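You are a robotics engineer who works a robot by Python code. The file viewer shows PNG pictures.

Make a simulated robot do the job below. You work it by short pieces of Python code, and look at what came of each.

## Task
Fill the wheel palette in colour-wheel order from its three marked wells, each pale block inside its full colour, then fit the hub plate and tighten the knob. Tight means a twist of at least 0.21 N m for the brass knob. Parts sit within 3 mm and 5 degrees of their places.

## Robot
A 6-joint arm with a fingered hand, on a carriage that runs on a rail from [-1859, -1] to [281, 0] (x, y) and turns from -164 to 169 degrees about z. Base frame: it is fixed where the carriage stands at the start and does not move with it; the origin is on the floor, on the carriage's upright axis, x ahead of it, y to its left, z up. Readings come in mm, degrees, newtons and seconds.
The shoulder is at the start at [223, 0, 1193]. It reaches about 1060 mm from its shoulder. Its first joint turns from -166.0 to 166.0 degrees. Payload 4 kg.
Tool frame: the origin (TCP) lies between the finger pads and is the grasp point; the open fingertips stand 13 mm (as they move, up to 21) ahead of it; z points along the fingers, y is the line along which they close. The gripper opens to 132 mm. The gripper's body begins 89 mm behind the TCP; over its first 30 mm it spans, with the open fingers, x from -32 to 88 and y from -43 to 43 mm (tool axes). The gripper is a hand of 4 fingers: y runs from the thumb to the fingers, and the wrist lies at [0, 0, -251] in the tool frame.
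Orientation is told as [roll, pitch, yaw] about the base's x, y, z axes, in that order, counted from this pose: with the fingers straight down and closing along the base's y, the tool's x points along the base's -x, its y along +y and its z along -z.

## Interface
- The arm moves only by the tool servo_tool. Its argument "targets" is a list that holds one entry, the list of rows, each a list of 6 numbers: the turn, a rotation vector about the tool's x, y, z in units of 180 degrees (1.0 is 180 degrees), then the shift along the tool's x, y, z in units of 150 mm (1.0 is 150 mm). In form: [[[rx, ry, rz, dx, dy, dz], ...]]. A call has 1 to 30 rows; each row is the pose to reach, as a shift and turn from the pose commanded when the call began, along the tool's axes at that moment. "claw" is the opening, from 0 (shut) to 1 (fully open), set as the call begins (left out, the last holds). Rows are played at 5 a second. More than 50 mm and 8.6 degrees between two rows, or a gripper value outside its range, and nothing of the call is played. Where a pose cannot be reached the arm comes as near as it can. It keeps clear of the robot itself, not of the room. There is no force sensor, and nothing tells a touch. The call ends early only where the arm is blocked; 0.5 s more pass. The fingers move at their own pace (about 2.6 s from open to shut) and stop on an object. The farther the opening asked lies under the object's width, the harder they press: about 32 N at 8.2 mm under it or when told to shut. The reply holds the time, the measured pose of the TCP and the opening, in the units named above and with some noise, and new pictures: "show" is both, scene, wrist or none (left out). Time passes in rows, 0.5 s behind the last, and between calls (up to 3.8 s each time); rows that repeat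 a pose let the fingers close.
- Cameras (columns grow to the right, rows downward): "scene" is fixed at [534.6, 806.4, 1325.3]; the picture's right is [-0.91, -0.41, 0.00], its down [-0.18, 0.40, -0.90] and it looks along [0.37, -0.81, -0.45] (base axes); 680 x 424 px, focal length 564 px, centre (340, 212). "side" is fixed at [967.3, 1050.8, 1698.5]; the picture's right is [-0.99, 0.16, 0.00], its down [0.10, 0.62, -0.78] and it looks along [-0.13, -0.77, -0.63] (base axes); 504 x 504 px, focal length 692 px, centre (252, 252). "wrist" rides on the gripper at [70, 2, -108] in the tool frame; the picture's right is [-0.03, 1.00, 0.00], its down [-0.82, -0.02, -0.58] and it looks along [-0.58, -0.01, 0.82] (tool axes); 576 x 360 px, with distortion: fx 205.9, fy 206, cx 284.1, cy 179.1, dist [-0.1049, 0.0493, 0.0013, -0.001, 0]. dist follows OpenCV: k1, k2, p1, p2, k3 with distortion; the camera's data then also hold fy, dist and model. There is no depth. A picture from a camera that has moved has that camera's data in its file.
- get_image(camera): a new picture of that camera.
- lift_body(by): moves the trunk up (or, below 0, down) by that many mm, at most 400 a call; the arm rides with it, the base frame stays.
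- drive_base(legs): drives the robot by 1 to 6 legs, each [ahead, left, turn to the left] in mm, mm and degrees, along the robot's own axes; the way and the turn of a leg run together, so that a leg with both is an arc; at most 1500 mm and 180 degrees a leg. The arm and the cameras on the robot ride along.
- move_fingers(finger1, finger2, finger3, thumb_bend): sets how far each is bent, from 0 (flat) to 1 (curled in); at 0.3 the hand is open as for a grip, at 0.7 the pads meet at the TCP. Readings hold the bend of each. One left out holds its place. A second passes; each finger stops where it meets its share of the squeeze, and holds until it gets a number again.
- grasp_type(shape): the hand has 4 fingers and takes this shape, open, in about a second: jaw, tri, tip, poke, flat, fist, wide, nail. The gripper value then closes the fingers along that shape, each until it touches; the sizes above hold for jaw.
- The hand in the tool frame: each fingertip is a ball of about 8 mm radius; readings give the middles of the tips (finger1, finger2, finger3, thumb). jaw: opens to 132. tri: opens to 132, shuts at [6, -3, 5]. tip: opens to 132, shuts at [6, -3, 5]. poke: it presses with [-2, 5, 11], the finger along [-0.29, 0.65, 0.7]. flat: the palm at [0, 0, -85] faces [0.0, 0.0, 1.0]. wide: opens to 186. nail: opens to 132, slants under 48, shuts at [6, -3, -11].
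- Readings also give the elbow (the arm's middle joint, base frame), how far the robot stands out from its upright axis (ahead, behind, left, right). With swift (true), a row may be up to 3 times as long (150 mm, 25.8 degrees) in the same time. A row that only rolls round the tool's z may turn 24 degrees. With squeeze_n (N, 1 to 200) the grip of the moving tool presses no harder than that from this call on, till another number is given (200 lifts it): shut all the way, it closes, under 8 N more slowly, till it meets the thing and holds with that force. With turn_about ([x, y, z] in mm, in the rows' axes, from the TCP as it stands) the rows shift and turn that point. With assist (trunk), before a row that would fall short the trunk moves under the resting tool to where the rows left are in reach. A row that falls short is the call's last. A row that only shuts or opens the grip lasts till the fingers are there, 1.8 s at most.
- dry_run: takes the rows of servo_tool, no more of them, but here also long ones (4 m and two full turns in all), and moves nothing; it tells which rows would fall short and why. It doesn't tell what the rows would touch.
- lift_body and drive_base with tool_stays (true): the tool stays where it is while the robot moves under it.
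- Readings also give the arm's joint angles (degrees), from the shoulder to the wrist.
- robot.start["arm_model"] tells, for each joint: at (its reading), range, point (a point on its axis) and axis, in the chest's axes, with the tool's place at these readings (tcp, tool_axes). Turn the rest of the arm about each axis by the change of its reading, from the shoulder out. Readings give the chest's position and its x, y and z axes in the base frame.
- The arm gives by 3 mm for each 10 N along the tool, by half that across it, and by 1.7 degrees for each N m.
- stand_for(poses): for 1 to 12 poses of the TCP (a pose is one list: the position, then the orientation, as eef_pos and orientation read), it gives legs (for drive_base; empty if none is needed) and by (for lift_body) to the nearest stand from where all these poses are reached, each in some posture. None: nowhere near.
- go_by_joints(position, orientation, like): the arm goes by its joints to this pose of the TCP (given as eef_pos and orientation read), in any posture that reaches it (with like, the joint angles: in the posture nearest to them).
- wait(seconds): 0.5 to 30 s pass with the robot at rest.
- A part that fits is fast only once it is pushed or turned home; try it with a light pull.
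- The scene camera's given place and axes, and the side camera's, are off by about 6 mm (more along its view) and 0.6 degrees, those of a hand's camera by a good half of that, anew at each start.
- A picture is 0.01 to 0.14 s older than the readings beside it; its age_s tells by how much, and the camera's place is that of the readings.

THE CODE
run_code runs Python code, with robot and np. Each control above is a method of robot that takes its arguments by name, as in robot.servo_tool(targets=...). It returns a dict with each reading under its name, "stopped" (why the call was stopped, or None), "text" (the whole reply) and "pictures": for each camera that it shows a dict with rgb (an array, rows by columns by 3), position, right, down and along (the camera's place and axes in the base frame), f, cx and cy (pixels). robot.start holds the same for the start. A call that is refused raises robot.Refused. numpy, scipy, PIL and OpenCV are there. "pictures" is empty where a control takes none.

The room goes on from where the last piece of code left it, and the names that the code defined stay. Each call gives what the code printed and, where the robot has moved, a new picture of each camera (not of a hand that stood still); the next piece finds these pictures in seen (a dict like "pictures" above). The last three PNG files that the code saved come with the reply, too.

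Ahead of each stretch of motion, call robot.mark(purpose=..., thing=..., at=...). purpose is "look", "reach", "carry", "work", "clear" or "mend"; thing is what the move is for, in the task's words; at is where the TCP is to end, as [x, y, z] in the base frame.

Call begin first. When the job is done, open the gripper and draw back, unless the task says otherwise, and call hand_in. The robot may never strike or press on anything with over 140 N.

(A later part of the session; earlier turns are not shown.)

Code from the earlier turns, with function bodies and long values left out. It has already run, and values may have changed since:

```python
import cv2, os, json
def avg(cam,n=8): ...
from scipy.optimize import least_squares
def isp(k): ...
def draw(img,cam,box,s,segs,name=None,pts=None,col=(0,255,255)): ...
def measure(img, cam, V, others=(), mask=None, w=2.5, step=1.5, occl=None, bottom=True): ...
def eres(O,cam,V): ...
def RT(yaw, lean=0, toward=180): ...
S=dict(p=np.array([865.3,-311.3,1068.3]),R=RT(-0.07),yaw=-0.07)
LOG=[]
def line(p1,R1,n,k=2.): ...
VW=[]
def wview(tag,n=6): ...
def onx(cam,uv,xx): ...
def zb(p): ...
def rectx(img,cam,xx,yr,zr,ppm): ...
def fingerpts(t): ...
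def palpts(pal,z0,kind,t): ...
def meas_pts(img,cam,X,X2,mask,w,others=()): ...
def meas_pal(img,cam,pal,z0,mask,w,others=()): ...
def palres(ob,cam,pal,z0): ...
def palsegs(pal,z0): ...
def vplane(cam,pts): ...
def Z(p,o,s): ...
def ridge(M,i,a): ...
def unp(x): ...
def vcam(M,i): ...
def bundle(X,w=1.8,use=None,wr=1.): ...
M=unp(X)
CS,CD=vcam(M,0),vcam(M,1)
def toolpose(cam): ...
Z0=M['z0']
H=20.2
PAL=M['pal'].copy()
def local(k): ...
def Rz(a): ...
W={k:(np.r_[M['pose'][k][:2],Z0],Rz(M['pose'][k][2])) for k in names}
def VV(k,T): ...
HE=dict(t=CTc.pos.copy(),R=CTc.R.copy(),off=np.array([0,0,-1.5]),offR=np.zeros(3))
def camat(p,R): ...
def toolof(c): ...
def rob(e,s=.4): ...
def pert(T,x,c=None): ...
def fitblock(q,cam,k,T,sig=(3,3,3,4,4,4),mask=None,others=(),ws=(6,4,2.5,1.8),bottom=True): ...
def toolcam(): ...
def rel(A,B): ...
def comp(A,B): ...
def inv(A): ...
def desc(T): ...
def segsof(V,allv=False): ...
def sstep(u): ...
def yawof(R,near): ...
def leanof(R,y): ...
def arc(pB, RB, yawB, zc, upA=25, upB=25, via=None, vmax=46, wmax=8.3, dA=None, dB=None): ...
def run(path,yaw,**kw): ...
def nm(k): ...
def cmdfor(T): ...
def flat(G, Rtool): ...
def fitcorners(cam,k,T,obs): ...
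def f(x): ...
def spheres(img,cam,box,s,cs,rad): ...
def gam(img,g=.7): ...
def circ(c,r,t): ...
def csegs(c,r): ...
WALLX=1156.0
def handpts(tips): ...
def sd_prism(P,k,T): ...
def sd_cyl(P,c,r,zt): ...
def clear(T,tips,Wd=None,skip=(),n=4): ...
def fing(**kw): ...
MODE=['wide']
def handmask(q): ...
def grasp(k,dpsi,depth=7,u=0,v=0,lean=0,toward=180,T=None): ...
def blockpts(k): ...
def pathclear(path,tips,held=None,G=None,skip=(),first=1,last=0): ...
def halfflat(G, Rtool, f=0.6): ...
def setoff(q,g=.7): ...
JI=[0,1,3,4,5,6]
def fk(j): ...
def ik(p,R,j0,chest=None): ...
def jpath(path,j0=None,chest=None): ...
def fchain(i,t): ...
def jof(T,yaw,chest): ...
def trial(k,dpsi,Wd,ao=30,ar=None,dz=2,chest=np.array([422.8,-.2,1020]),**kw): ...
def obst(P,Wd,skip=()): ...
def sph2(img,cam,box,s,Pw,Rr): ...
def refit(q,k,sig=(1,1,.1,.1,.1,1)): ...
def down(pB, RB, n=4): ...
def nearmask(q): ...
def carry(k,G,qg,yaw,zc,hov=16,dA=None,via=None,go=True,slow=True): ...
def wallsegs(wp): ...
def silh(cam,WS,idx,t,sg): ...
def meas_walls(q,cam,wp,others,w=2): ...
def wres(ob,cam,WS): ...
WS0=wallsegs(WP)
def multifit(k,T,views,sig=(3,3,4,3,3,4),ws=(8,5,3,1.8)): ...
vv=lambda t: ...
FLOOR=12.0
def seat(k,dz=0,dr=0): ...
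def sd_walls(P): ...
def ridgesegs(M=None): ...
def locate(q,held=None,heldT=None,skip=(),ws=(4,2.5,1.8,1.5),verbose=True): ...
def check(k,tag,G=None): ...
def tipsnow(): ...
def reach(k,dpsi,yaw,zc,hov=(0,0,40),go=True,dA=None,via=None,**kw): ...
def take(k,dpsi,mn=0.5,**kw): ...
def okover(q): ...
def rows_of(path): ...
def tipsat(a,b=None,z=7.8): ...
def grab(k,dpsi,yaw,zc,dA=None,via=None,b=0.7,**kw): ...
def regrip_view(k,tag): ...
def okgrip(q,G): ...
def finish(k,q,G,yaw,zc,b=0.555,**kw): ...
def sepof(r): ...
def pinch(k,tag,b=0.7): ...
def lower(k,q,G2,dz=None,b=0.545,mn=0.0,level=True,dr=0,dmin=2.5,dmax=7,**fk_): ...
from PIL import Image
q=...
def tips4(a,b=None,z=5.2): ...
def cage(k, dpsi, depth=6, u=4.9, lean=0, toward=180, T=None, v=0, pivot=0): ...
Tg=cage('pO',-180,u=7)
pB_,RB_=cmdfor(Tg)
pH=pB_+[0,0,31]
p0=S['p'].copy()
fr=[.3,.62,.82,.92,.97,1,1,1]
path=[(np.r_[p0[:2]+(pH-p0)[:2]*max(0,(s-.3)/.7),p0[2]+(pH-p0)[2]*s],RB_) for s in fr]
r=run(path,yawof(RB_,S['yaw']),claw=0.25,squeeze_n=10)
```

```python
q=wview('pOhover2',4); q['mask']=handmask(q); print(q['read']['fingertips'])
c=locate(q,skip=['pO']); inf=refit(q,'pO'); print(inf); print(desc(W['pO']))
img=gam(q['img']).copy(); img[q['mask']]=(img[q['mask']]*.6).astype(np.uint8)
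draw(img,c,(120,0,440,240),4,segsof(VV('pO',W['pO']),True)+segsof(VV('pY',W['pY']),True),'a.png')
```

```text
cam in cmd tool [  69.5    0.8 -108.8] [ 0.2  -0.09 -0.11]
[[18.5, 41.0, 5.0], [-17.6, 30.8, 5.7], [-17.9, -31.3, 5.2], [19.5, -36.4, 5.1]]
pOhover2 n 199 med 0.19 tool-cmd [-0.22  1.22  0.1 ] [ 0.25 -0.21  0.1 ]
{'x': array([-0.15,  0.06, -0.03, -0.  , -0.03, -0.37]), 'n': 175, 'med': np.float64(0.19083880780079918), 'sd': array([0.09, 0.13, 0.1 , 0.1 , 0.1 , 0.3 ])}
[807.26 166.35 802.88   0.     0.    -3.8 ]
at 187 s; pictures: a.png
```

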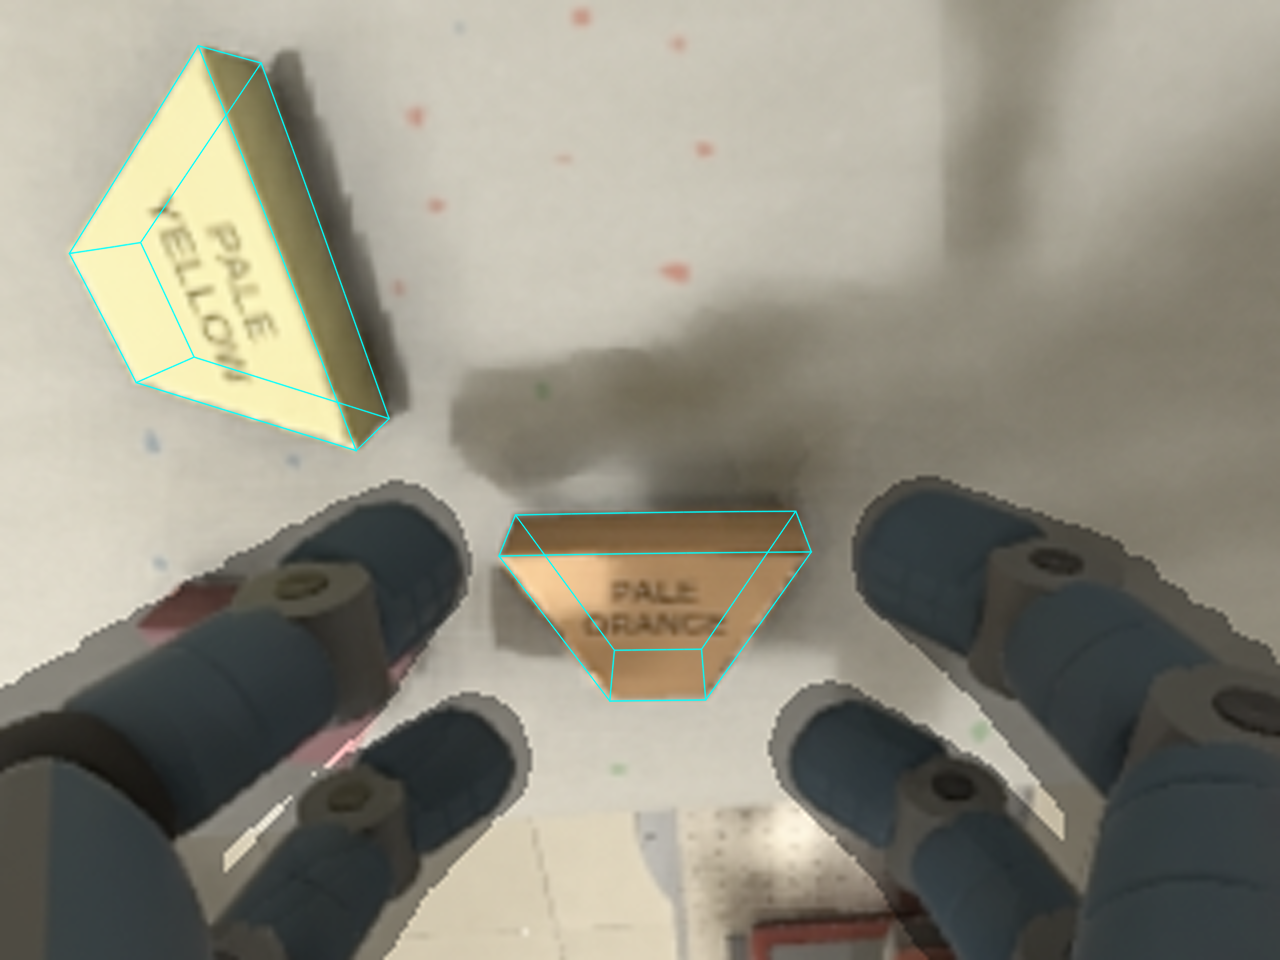

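```python
setoff(q,.5); print(HE['off'])
def CL(a): return (2*a-16)/186.
def tipsin(q,G): return np.array([inv(G)[0]+G[1].T@np.array(t) for t in q['read']['fingertips']])
def view4(k,tag,G0=None,sig=(3,3,1,1.5,1.5,4)):
    q=wview(tag,4); q['mask']=handmask(q); c=locate(q,skip=[k])
    G0=rel(q['tool'],W[k]) if G0 is None else G0
    G,inf=fitblock(q,toolcam(),k,G0,sig=sig,ws=(5,3,1.8),mask=nearmask(q)); q['inf']=inf
    print('moved',inf['x'],inf['n'],round(inf['med'],2),'in hand',desc(G)); print('tips in block\n',tipsin(q,G))
    draw(gam(q['img']),toolcam(),(200,100,380,240),6,segsof(VV(k,G),True),'b.png',pts=np.array(q['read']['fingertips']))
    return q,G
T1=cage('pO',-180,depth=6.5,u=8); T2=cage('pO',-180,depth=6.5,u=4.4)
print(clear(T1,tips4(24.5),n=4),clear(T2,tips4(24.5),n=4))
p1,R1=cmdfor(T1); p2,_=cmdfor(T2)
path=down(p1+[0,0,.8],R1,5)+[(p1*.6+p2*.4,R1),(p2,R1)]
print([p.round(1) for p,_ in path])
r=run(path,S['yaw'],claw=CL(24.5))
r=run([(S['p'],S['R'])]*2,S['yaw'],claw=CL(14))
q,G=view4('pO','pOcage')
```

```text
[-0.36  0.91 -0.05]
[(0.8, 'pO', 'f1d'), (6.0, 'table', 'f1d'), (7.2, 'pR', 'f3d'), (15.2, 'pY', 'thd')] [(-2.7, 'pO', 'f1d'), (6.0, 'table', 'f1d'), (8.7, 'pR', 'f3d'), (16.6, 'pY', 'thd')]
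[array([815.1, 165.2, 849.7]), array([815.4, 165. , 841.9]), array([815.6, 164.9, 834.2]), array([815.6, 164.9, 826.4]), array([815.6, 164.9, 822.6]), array([814.2, 165. , 821.8]), array([812. , 165.2, 821.8])]
t 188.5 rows 7 stop None cmd [812.01 165.15 821.83] err [-0.71 -0.65 -0.43] [ 0.01  0.05 -0.1 ] j [-28.4, 19.3, 0.0, 139.9, 0.6, 20.9, 121.7] tips [[17.9, 24.4, 4.4], [-17.7, 24.9, 4.7], [-17.7, -23.5, 5.2], [19.4, -23.6, 4.7]] [0.6, 0.6, 0.6, 0.6] 33.0
t 189.5 rows 2 stop None cmd [812.01 165.15 821.83] err [-0.71 -0.65 -0.53] [ 0.01  0.05 -0.1 ] j [-28.4, 19.4, 0.0, 139.9, 0.6, 20.9, 121.7] tips [[18.1, 13.0, 2.5], [-18.0, 17.7, 4.3], [-17.5, -18.1, 4.9], [19.4, -13.0, 3.0]] [0.68, 0.64, 0.64, 0.65] 18.6
cam in cmd tool [  66.89    1.91 -108.34] [ 0.17 -0.07 -0.14]
pOcage n 217 med 0.14 tool-cmd [-0.84  0.8   0.39] [-0.05 -0.08  0.05]
moved [-1.77  0.43 -0.17  0.07  0.83 -1.28] 88 0.13 in hand [  -5.91   -0.61   19.52 -179.89   -0.76    1.23]
tips in block
 [[ 24.07 -13.05  17.37]
 [-11.9  -18.53  15.1 ]
 [-12.15  17.27  14.42]
 [ 24.82  12.97  16.82]]
at 189 s; pictures: scene, wrist, side, b.png
```

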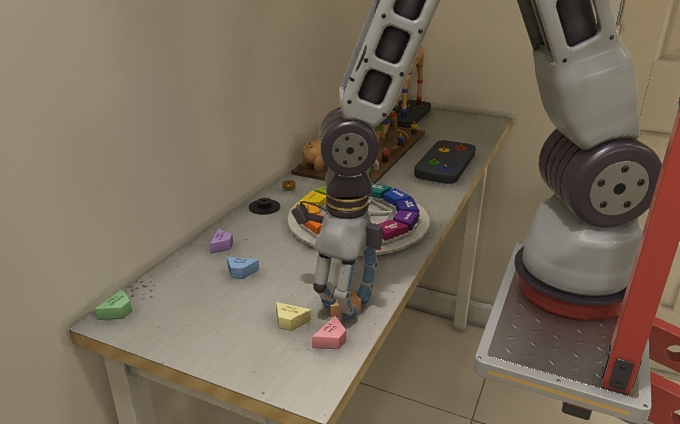

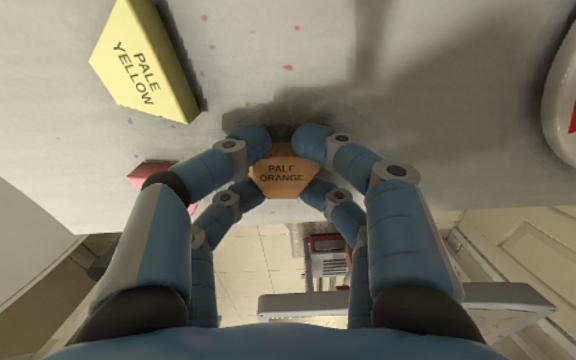

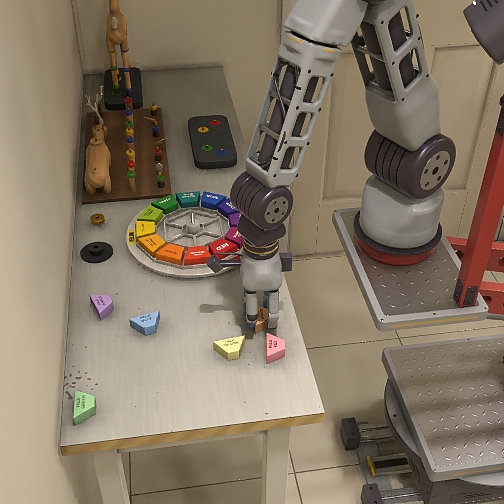

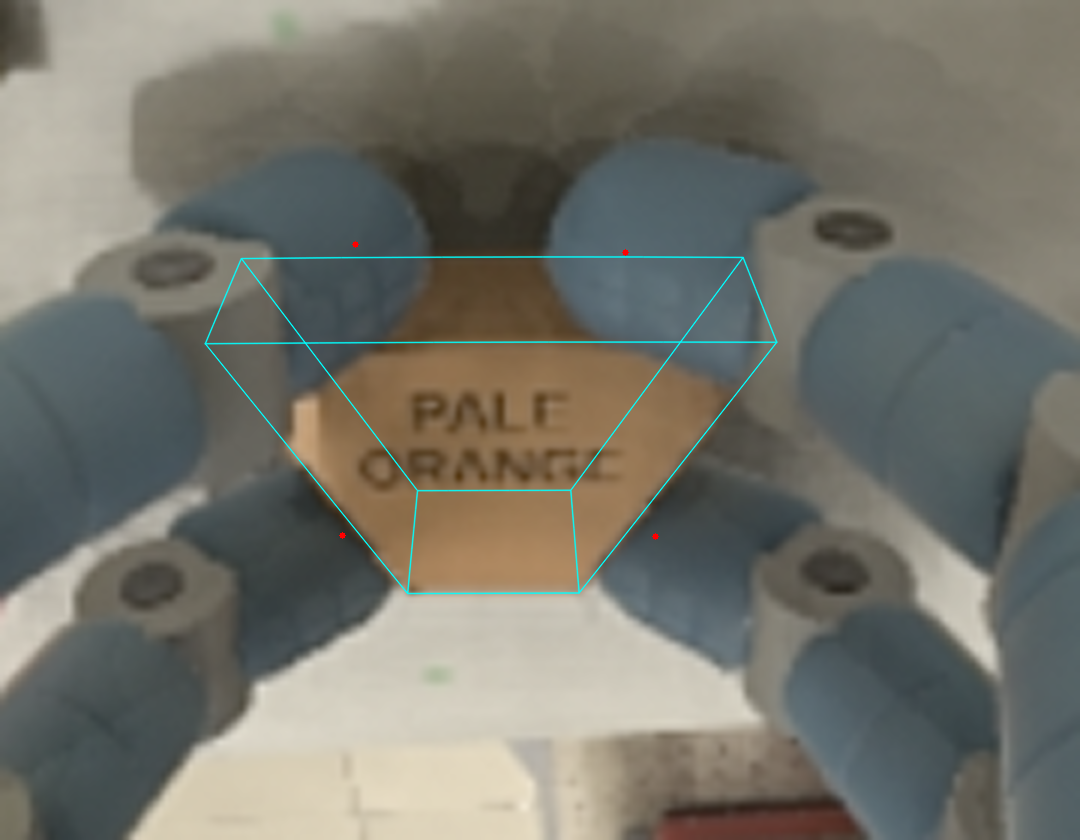

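```python
Gg=flat(G,q['tool'][1]); qg=q
pB_,RB_=cmdfor(comp(seat('pO',2),inv(Gg)))
robot.mark(purpose='carry',thing=nm('pO'),at=[float(v) for v in pB_])
r=run([(S['p']+[0,0,2],S['R']),(S['p']+[0,0,6],S['R'])],S['yaw'])
q,G2=view4('pO','pOlift2',G0=Gg,sig=(3,3,3,4,4,4))
print(desc(comp(q['tool'],G2)))
```

```text
t 190.4 rows 2 stop None cmd [812.01 165.15 827.83] err [-1.01  0.35 -0.13] [ 0.01  0.05 -0.1 ] j [-28.4, 18.5, 0.0, 139.7, 0.6, 21.9, 121.7] tips [[18.2, 7.1, 2.1], [-17.4, 17.1, 4.5], [-17.5, -18.1, 4.9], [19.0, -10.1, 3.4]] [0.71, 0.64, 0.64, 0.66] 16.1
cam in cmd tool [  68.68    1.59 -107.65] [ 0.13 -0.05 -0.04]
pOlift2 n 221 med 0.17 tool-cmd [-0.83  0.67  0.49] [-0.11 -0.1   0.08]
moved [-1.46 -0.06 -2.02  0.19 -2.59  0.06] 67 0.12 in hand [  -6.4    -0.59   21.53 -179.76    2.66    1.18]
tips in block
 [[ 25.63  -7.11  18.29]
 [ -9.83 -17.84  17.58]
 [-10.67  17.35  17.07]
 [ 26.01  10.1   16.9 ]]
[804.81 166.79 806.8    0.12  -2.62  -5.  ]
at 190 s; pictures: scene, wrist, side, b.png
```

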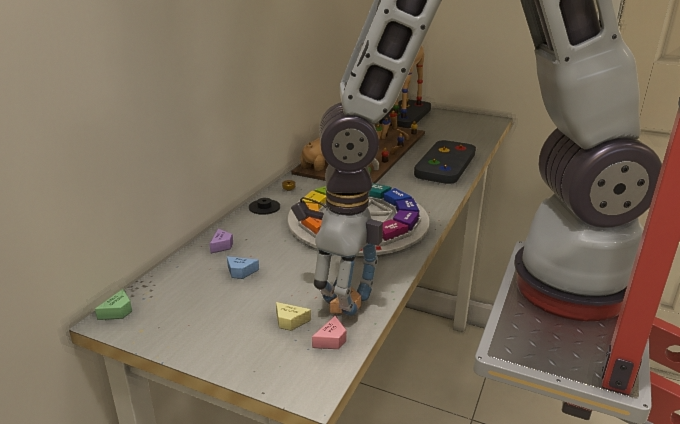

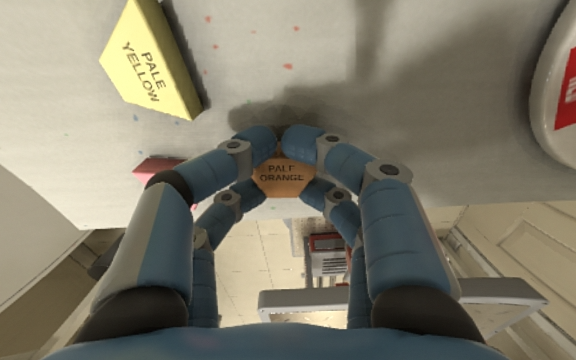

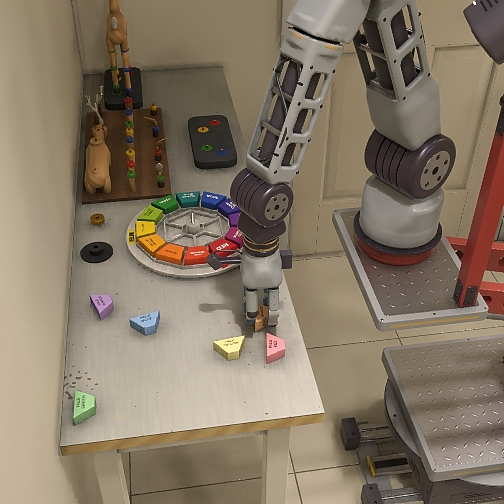

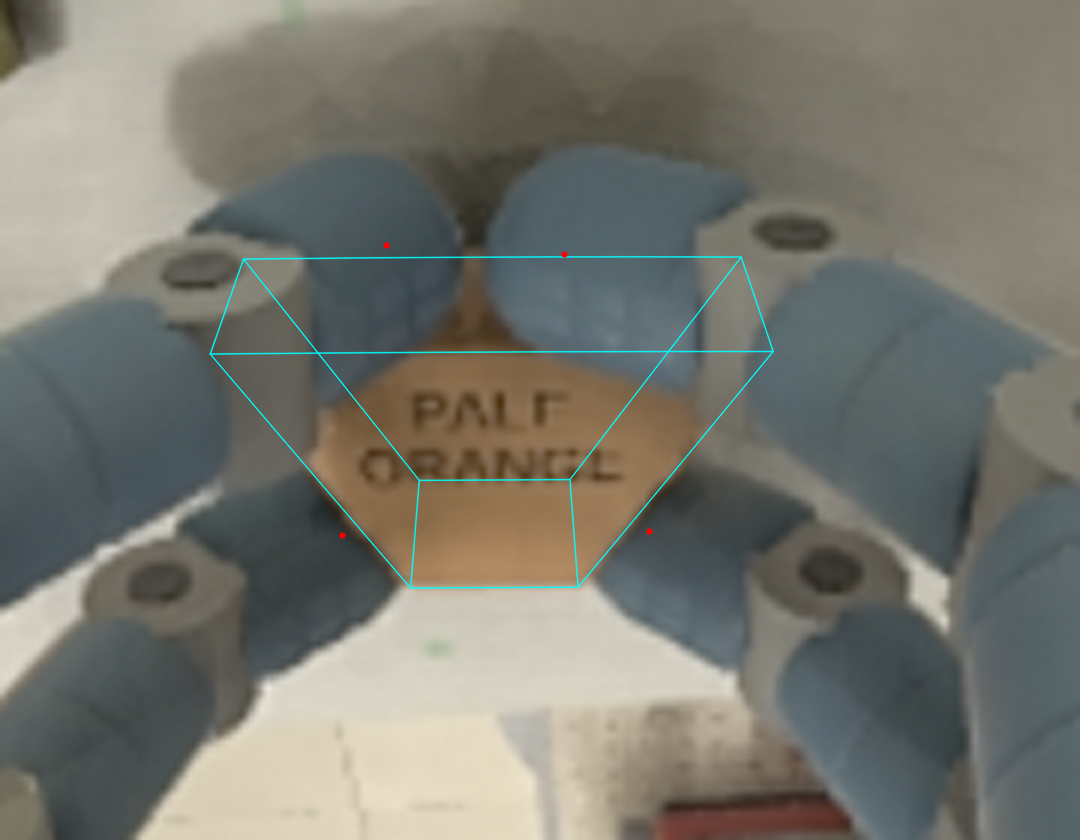

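```python
def carry4(k,Gf,tips,yaw,zc,hov=16,dA=None,via=None,go=True,upA=20,mark=True,slow=True):
    pB,RB=cmdfor(comp(seat(k,hov),inv(Gf)))
    path=arc(pB,RB,yaw,zc,upA=upA,upB=8,dA=dA,via=via)
    if slow: path=[(S['p']+(path[0][0]-S['p'])*.25,S['R'])]+path
    pc=pathclear(path,tips,k,Gf,first=2); J=jpath(path)
    print('rows',len(path),'clear',pc,'jmin',J.min(0)[JI].round(),'jmax',J.max(0)[JI].round())
    if not go: return path
    assert pc[0]>1.5 and J[:,3].max()<146 and np.abs(J[:,6]).max()<170
    if mark: robot.mark(purpose='carry',thing=nm(k),at=[float(v) for v in pB-[0,0,hov-2]])
    r=run(path,yawof(RB,yaw))
    q=wview(k+'over',4); q['mask']=handmask(q)
    G2,inf=fitblock(q,toolcam(),k,Gf,sig=(3,3,.7,1.5,1.5,4),ws=(5,3,1.8),mask=nearmask(q)); print('slip',inf['x'],inf['n'],round(inf['med'],2))
    c=locate(q,held=k,heldT=G2); Tb=comp(q['tool'],G2); q['err']=desc(rel(seat(k,hov),Tb)); print('block vs hover',q['err']); q['inf']=inf
    print('tips in block\n',tipsin(q,G2))
    draw(gam(q['img']),c,(130,40,450,280),4,segsof(VV(k,Tb),True)+ridgesegs(M),'a.png')
    draw(gam(q['img']),toolcam(),(200,100,380,240),6,segsof(VV(k,G2),True),'b.png',pts=np.array(q['read']['fingertips']))
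    return q,G2
HE['off']=np.array([-0.7,0.3,-0.4])
q,G2=carry4('pO',Gg,tipsnow(),-120,882,mark=False,slow=False,upA=16)
```

```text
rows 13 clear (8.2, 'ribs', 'held', 12) jmin [-28.  11. 125.  -0.  24.  20.] jmax [  9.  23. 139.   0.  35. 122.]
t 193.5 rows 13 stop None cmd [930.5  -70.58 850.79] err [-1.7  -0.22  0.61] [ 0.22 -0.1  -0.01] j [9.3, 22.5, 0.0, 125.7, 0.1, 32.0, 19.4] tips [[18.3, 6.1, 1.7], [-17.3, 16.0, 5.3], [-18.4, -16.8, 5.0], [19.2, -8.5, 2.3]] [0.72, 0.65, 0.65, 0.66] 16.7
cam in cmd tool [  68.09    0.5  -108.17] [0.13 0.08 0.1 ]
slip [ 2.19  0.04 -0.25  0.49 -0.55  1.72] 55 0.33
pOover n 747 med 0.19 tool-cmd [-0.68 -0.77 -0.82] [ 0.21  0.08 -0.06]
block vs hover [ 1.45 -0.25 -0.67  0.79 -0.63  1.55]
tips in block
 [[ 21.77  -6.83  17.89]
 [-13.95 -16.46  14.77]
 [-14.77  16.35  14.77]
 [ 22.78   7.76  17.15]]
at 193 s; pictures: scene, wrist, side, a.png, b.png
```

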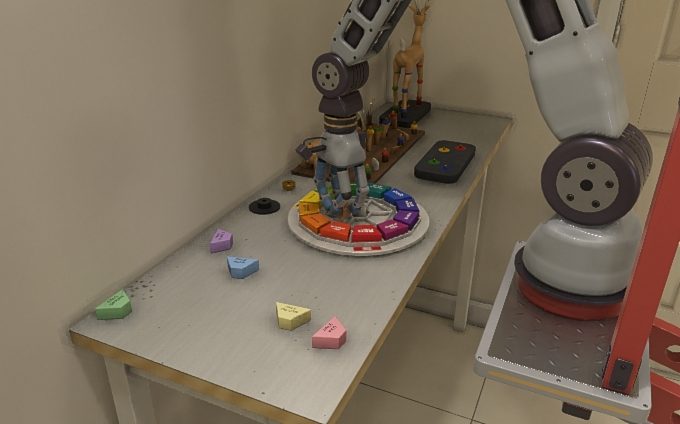

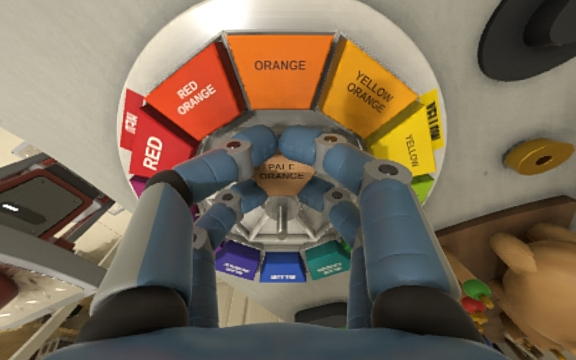

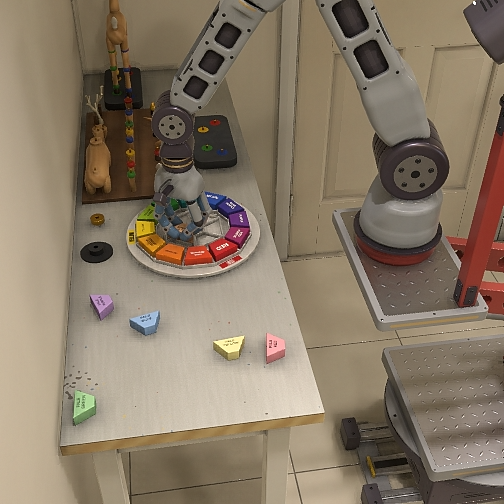

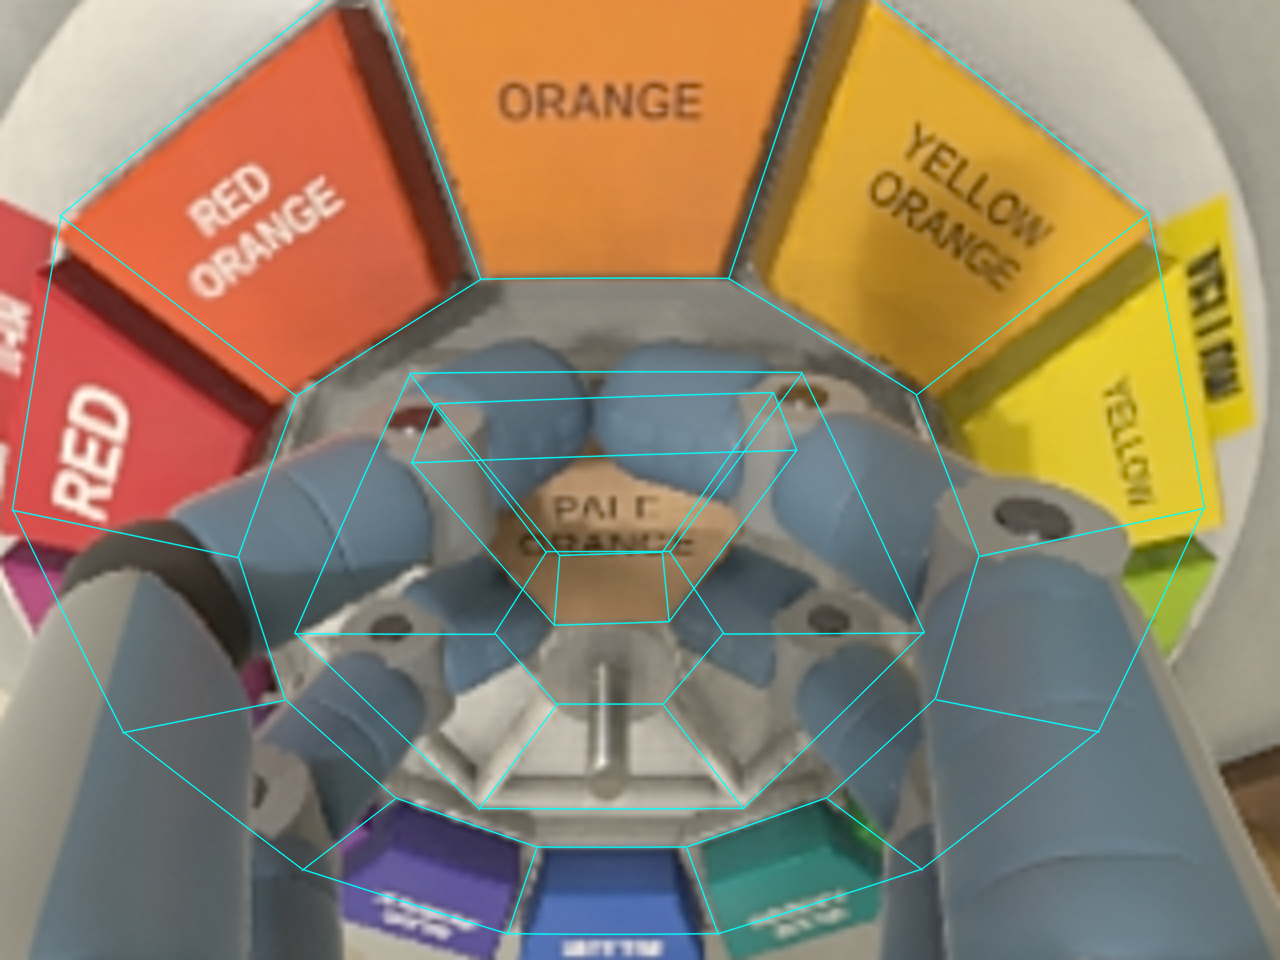

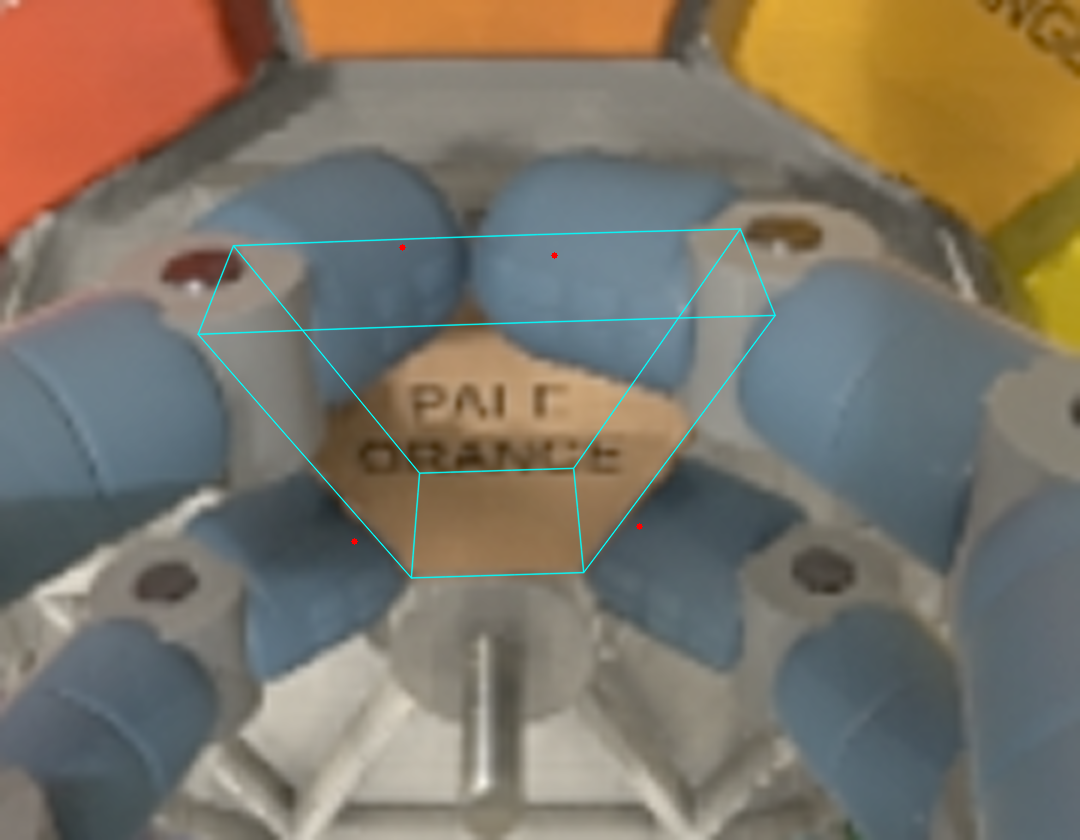

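```python
from scipy.ndimage import map_coordinates, gaussian_filter
def hp(img):
    g=np.log(img.astype(float).mean(2)+8); g=cv2.resize(g,None,fx=3,fy=3,interpolation=cv2.INTER_CUBIC)
    return gaussian_filter(g,1.5)-cv2.morphologyEx(gaussian_filter(g,1.5).astype(np.float32),cv2.MORPH_CLOSE,np.ones((15,15),np.uint8))
def samp(h,uv): return map_coordinates(h,[(uv[:,1]+.5)*3-.5,(uv[:,0]+.5)*3-.5],order=1)
def textfit(k,qa,ca,Ta,qb,cb,Tb,sig=(3,3,3,5,5,5),ur=(-5.5,10.5),show_=None,edges=True,mask=None):
    uu,vv_=np.meshgrid(np.arange(ur[0],ur[1],.35),np.arange(-19,19.1,.35),indexing='ij'); P=np.c_[uu.ravel(),vv_.ravel(),np.full(uu.size,H)]
    ok=np.abs(P[:,1])<np.minimum(9.65+(P[:,0]+15.9)*.582-1.2,np.where(P[:,0]>4,13,19)); P=P[ok]
    ha,hb=hp(qa['img']),hp(qb['img']); A=samp(ha,ca.proj(P@Ta[1].T+Ta[0])); A=(A-A.mean())/A.std(); sig=np.array(sig,float)
    def B_(x):
        T=pert(Tb,x); b=samp(hb,cb.proj(P@T[1].T+T[0])); return (b-b.mean())/b.std()
    best=max(((A*B_(np.r_[i,j,0,0,0,0])).mean(),i,j) for i in np.arange(-4,4.1,.5) for j in np.arange(-4,4.1,.5)); x=np.r_[best[1:],0,0,0,0]
    for it in range(2):
        O=measure(qb['img'],cb,VV(k,pert(Tb,x)),(),mask,w=2,step=1.5,bottom=False) if edges else None
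        def res(x):
            e=eres(O,cb,VV(k,pert(Tb,x))) if O is not None else np.zeros(0)
            return np.r_[(A-B_(x))*.45,rob(e,.4),x/sig]
        s=least_squares(res,x,diff_step=None,x_scale=1.,jac='3-point'); x=s.x
    sd_=np.sqrt(np.diag(np.linalg.inv(s.jac.T@s.jac))); print('text',x,'sd',sd_,'ncc',(A*B_(x)).mean().round(3))
    return pert(Tb,x)
qh=[v for v in VW if v['tag']=='pOhover2'][-1]; ql=[v for v in VW if v['tag']=='pOlift2'][-1]; tc=toolcam()
for qq in (qg,ql,q):
    Gt=textfit('pO',qh,qh['loc'],W['pO'],qq,tc,Gg,mask=nearmask(qq)); print(desc(Gt))
for qq in (ql,q):
    Gt2=textfit('pO',qg,tc,Gg,qq,tc,Gg,mask=nearmask(qq),edges=False); print(desc(Gt2))
print(desc(Gg))
draw(gam(q['img']),toolcam(),(200,100,380,240),6,segsof(VV('pO',Gt),True),'b.png',pts=np.array(q['read']['fingertips']));
```

```text
text [ 0.87  0.12  1.27  0.71 -0.13  0.66] sd [0.3  0.06 0.39 0.51 0.53 0.33] ncc 0.823
[  -4.77   -0.88   18.25 -179.24    0.2     0.57]
text [ 0.91 -0.02  0.84 -0.11 -2.11  0.84] sd [0.3  0.06 0.39 0.47 0.55 0.3 ] ncc 0.814
[ -4.17  -0.51  18.67 179.93   2.17   0.38]
text [ 2.02  0.07  0.96 -0.66 -1.87  0.24] sd [0.35 0.08 0.47 0.62 0.77 0.39] ncc 0.846
[ -3.13  -0.41  18.55 179.39   1.94   0.98]
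text [ 0.13 -0.14  0.27 -0.92  0.69  0.24] sd [0.34 0.08 0.44 0.65 0.98 0.38] ncc 0.959
[ -5.75  -0.19  19.25 179.13  -0.62   0.99]
text [ 1.2  -0.1  -0.05 -1.85 -1.36 -0.14] sd [0.37 0.09 0.49 0.69 0.94 0.42] ncc 0.875
[ -4.11   0.07  19.55 178.21   1.43   1.35]
[  -5.68   -0.58   19.52 -179.95    0.07    1.23]
at 193 s; pictures: b.png
```

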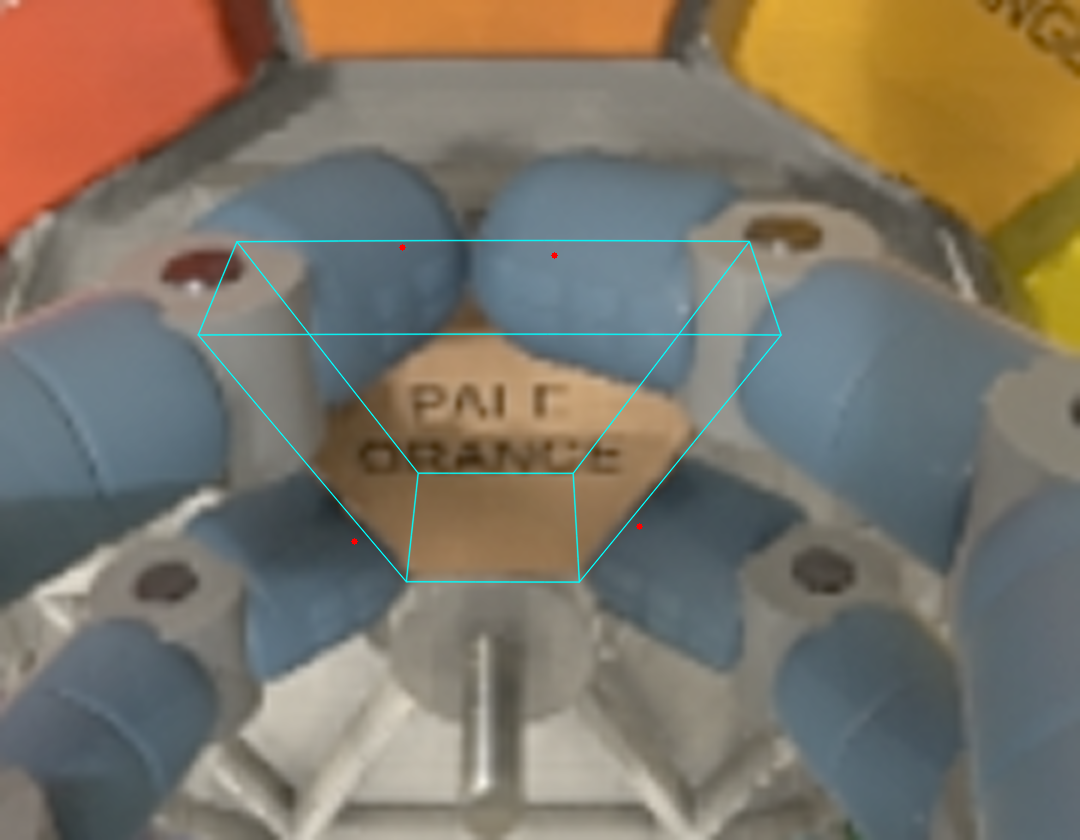

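```python
def lower4(k,q,Gf,dz,a=24.5,n=2,g=.8,dr=0):
    setoff(q,g); Tp=comp(seat(k,dz,dr),inv(Gf)); print('at release',clear(Tp,q['read']['fingertips'],skip=[k]),'open',clear(Tp,tips4(a),skip=[k]))
    pB,RB=cmdfor(Tp); p1=S['p']+(pB-S['p'])*[1,1,.25]
    r=run([(p1,RB),(p1+(pB-p1)*.45,RB),(p1+(pB-p1)*.85,RB),(pB,RB)],S['yaw'])
    robot.mark(purpose='clear',thing=nm(k),at=[float(v) for v in S['p']])
    r=run([(S['p'],S['R'])]*n,S['yaw'],claw=CL(a))
    return check4(k,k+'free',Gf)
def check4(k,tag,G=None):
    q=wview(tag,4); q['mask']=handmask(q); c=locate(q,held=k,heldT=G)
    T,inf=fitblock(q,c,k,seat(k),sig=(3,3,.5,1,1,4),bottom=False,ws=(4,3,1.8),mask=nearmask(q)); print(k,'off seat',inf['x'],'n',inf['n'],'med',round(inf['med'],2))
    W[k]=flat(T,np.eye(3)); W[k][0][2]=Z0+FLOOR
    draw(gam(q['img']),c,(160,60,420,260),4,segsof(VV(k,seat(k))),'a.png'); return inf['x']
Gf=flat((np.array([-3.8,-.4,19.3]),Gg[1]),q['tool'][1]); print(desc(Gf))
x=lower4('pO',q,Gf,2.8)
```

```text
[ -3.82  -0.31  19.3  179.75  -0.     1.23]
at release [(0.6, 'ribs', 'f2d'), (7.6, 'boss', 'f3d'), (7.8, 'O', 'thd'), (9.0, 'pal', 'f2d')] open [(1.1, 'YO', 'f1d'), (1.5, 'ribs', 'thd'), (2.6, 'RO', 'thd'), (9.1, 'pal', 'f2d')]
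t 194.7 rows 4 stop None cmd [929.44 -71.3  837.71] err [-0.94 -0.1   0.09] [-0.13 -0.37 -0.11] j [9.3, 23.9, 0.0, 126.1, 0.0, 30.1, 19.6] tips [[17.4, 4.5, -0.2], [-17.3, 16.0, 5.3], [-18.4, -16.8, 5.0], [19.2, -8.5, 2.3]] [0.72, 0.65, 0.65, 0.66] 16.7
t 195.9 rows 2 stop None cmd [929.44 -71.3  837.71] err [-0.04  1.3   0.59] [ 0.   -0.33 -0.01] j [9.3, 24.0, 0.0, 126.1, 0.0, 30.1, 19.5] tips [[18.0, 25.1, 5.5], [-17.6, 25.1, 5.6], [-17.3, -24.9, 5.1], [19.2, -25.4, 5.4]] [0.6, 0.6, 0.6, 0.6] 34.2
cam in cmd tool [  70.04    0.27 -106.77] [-0.25 -0.03  0.07]
pOfree n 708 med 0.18 tool-cmd [ 0.15  0.34 -0.66] [ 0.01 -0.12 -0.1 ]
pO off seat [-0.37 -0.08 -0.49  0.16 -0.73  0.3 ] n 118 med 0.14
at 196 s; pictures: scene, wrist, side, a.png
```

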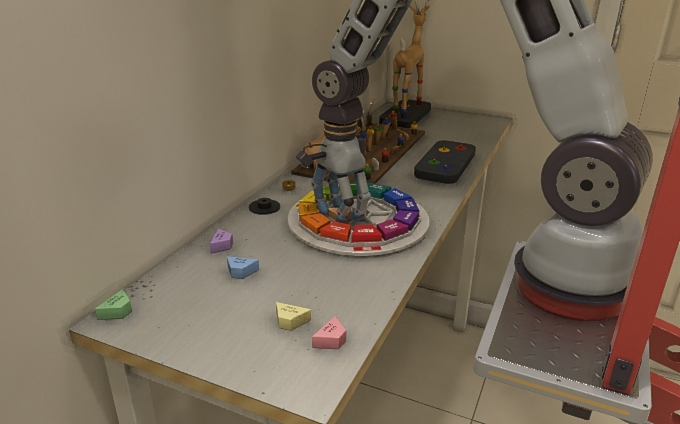

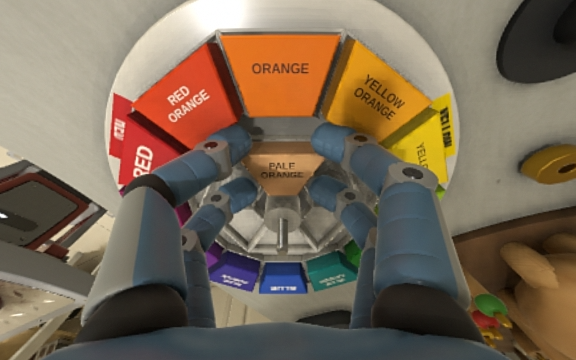

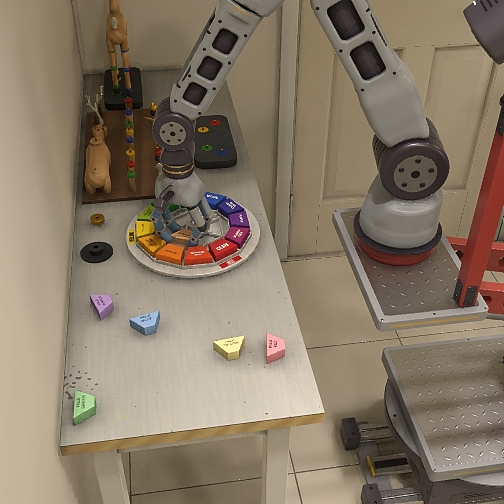

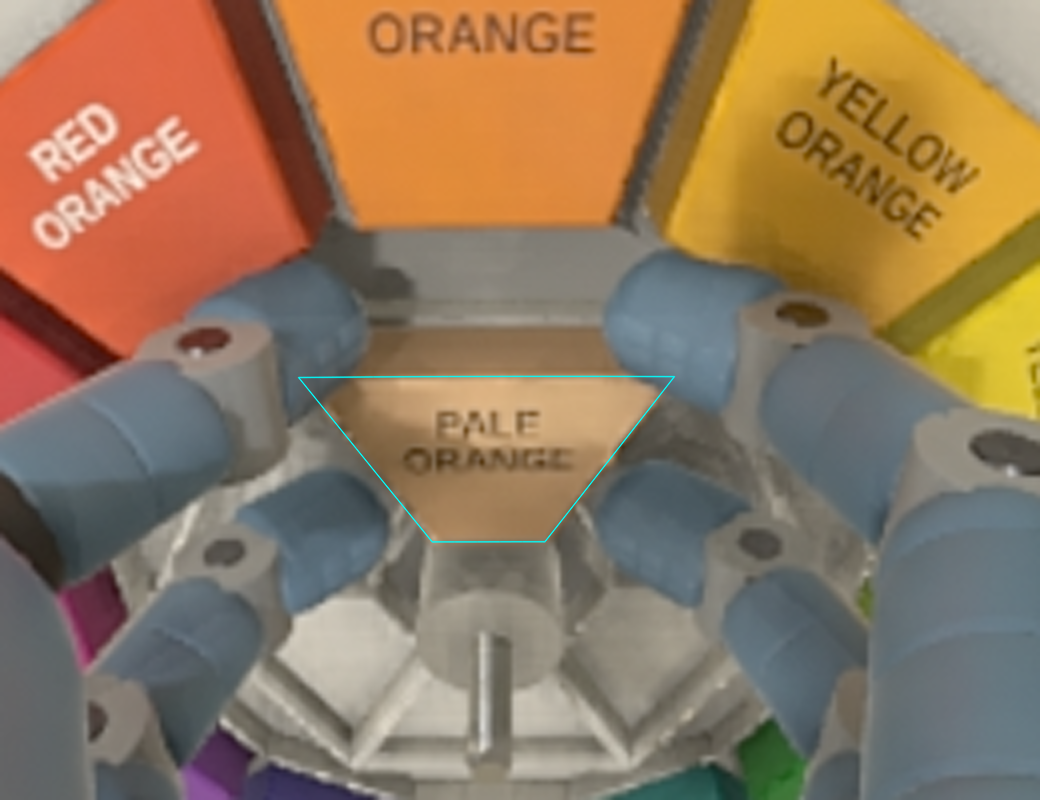

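```python
HE['off']=np.array([-0.5,0.8,-0.1])
def hook(k,ub,db,lean,T=None,du=0,toward=180,dpsi=0,xb=-18):
    # the rear pads (tool x = xb) stand at u=ub, db under the block's top
    T=W[k] if T is None else T; R=RT(desc(T)[5]+dpsi,lean,toward); c=T[0]+T[1]@np.array([ub+du,0,H-db])
    return (c-R@np.array([xb,0,5.2]),R)
for lean in (10,11,12,13):
    for ub,db in((26,3),(25.5,3.5)):
        T=hook('pG',ub,db,lean); print(lean,ub,db,T[0],clear(T,tips4(26),n=3))
T=hook('pG',26,3,12); P,Rr,L=handpts(tips4(26)); Pw=P@T[1].T+T[0]; d=WALLX-Pw[:,0]-Rr
print({l:round(float(d[L==l].min()),1) for l in np.unique(L)})
pB_,RB_=cmdfor(T); path=arc(pB_+[-10,0,36],RB_,0,885,upA=26,upB=3)
print(len(path),pathclear(path,tips4(26),first=1),jpath(path)[-1])
print(robot.dry_run(targets=[rows_of(path)])['text'])
sc=avg('scene',6); sd=avg('side',6)
P,Rr,L=handpts(tipsnow()); Pw=P@S['R'].T+S['p']; m=np.isin(L,['box','palm','wrist','cam'])
a=sph2(sc['img'],CS,np.array([280,90,400,240]),6,Pw[m],Rr[m]); b=sph2(sd['img'],CD,np.array([120,100,240,250]),6,Pw[m],Rr[m]); Image.fromarray(np.hstack([a,b])).save('a.png')
segs=[(np.array([WALLX,200,Z0]),np.array([WALLX,400,Z0]))]+segsof(VV('pG',W['pG']),True)
a=draw(gam(sc['img']),CS,(50,260,170,360),7,segs); b=draw(gam(sd['img']),CD,(40,360,140,460),7,segs); Image.fromarray(np.hstack([a,b])).save('b.png')
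```

```text
10 26 3 [1125.48  319.78  822.08] [(-0.9, 'wall', 'box'), (0.4, 'pG', 'f3d'), (3.1, 'table', 'thd')]
10 25.5 3.5 [1124.98  319.78  821.58] [(-0.4, 'wall', 'box'), (-0.2, 'pG', 'f3d'), (2.6, 'table', 'thd')]
11 26 3 [1125.45  319.78  821.75] [(0.3, 'pG', 'f3d'), (1.3, 'wall', 'box'), (2.4, 'table', 'thd')]
11 25.5 3.5 [1124.95  319.78  821.25] [(-0.3, 'pG', 'f3d'), (1.8, 'wall', 'box'), (1.9, 'table', 'thd')]
12 26 3 [1125.42  319.78  821.42] [(0.2, 'pG', 'f3d'), (1.8, 'table', 'thd'), (3.4, 'wall', 'box')]
12 25.5 3.5 [1124.92  319.78  820.92] [(-0.4, 'pG', 'f3d'), (1.3, 'table', 'thd'), (3.9, 'wall', 'box')]
13 26 3 [1125.4   319.78  821.1 ] [(0.1, 'pG', 'f3d'), (1.2, 'table', 'thd'), (3.6, 'wall', 'f2d')]
13 25.5 3.5 [1124.9   319.78  820.6 ] [(-0.5, 'pG', 'f3d'), (0.7, 'table', 'thd'), (4.1, 'wall', 'f2d')]
{np.str_('box'): 3.4, np.str_('cam'): 96.0, np.str_('f1d'): 39.1, np.str_('f1m'): 41.1, np.str_('f1p'): 47.5, np.str_('f2d'): 3.6, np.str_('f2m'): 5.6, np.str_('f2p'): 12.0, np.str_('f3d'): 3.8, np.str_('f3m'): 5.9, np.str_('f3p'): 12.4, np.str_('palm'): 14.8, np.str_('thd'): 39.5, np.str_('thm'): 42.5, np.str_('thp'): 48.6, np.str_('wrist'): 24.1}
19 (8.9, 'pO', 'thd', 1) [-29.67  43.82   0.    83.86  -8.72  42.34 -54.07]
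every row is in reach
fingertips at the last pose, as now bent (base frame): [[1099.0, 345.0, 848.0], [1134.0, 344.0, 856.0], [1134.0, 294.0, 856.0], [1098.0, 295.0, 848.0]]
Traceback (most recent call last):
  File "code79", line 17, in <module>
    a=sph2(sc['img'],CS,np.array([280,90,400,240]),6,Pw[m],Rr[m]); b=sph2(sd['img'],CD,np.array([120,100,240,250]),6,Pw[m],Rr[m]); Image.fromarray(np.hstack([a,b])).save('a.png')
                                                                                                                                   ~~~~~~~~~~~~~~~^^^^^^^^^^^^^^^^^^
TypeError: Cannot handle this data type: (1, 1, 3), <f4
at 196 s; pictures: scene, wrist, side
```

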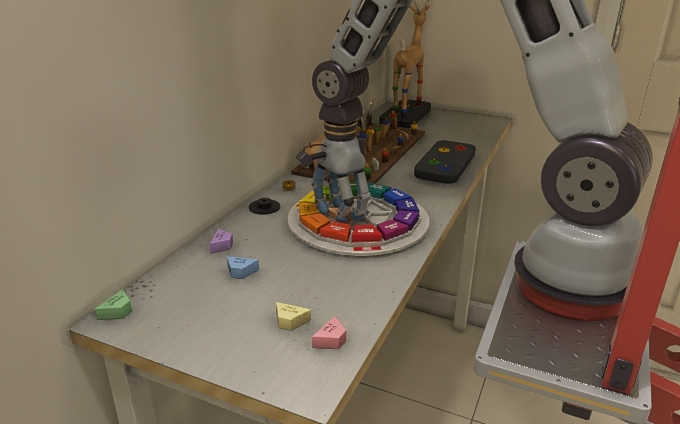

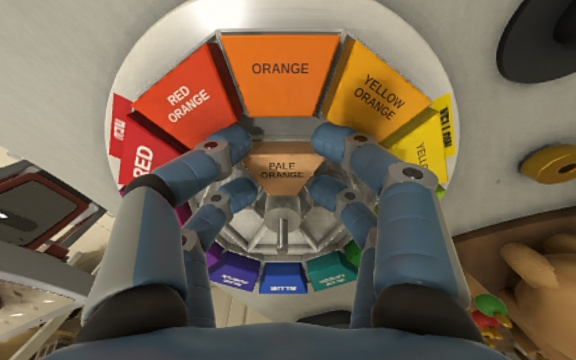

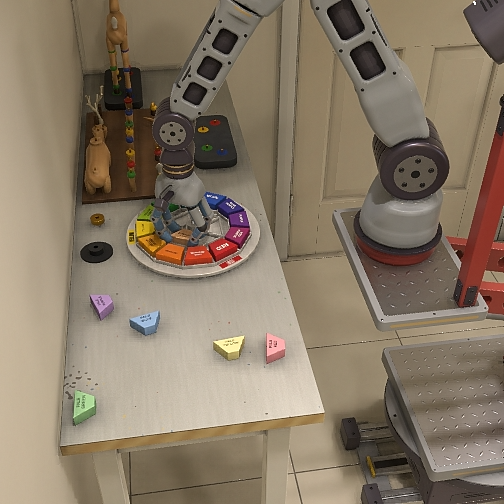

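```python
a=sph2(gam(sc['img']),CS,np.array([280,90,400,240]),6,Pw[m],Rr[m]); b=sph2(gam(sd['img']),CD,np.array([120,100,240,250]),6,Pw[m],Rr[m]); Image.fromarray(np.hstack([a,b])).save('a.png')
segs=[(np.array([WALLX,200,Z0]),np.array([WALLX,400,Z0]))]+segsof(VV('pG',W['pG']),True)
a=draw(gam(sc['img']),CS,(50,260,170,360),7,segs); b=draw(gam(sd['img']),CD,(40,360,140,460),7,segs); Image.fromarray(np.hstack([a,b])).save('b.png')
```

```text
at 196 s; pictures: a.png, b.png
```

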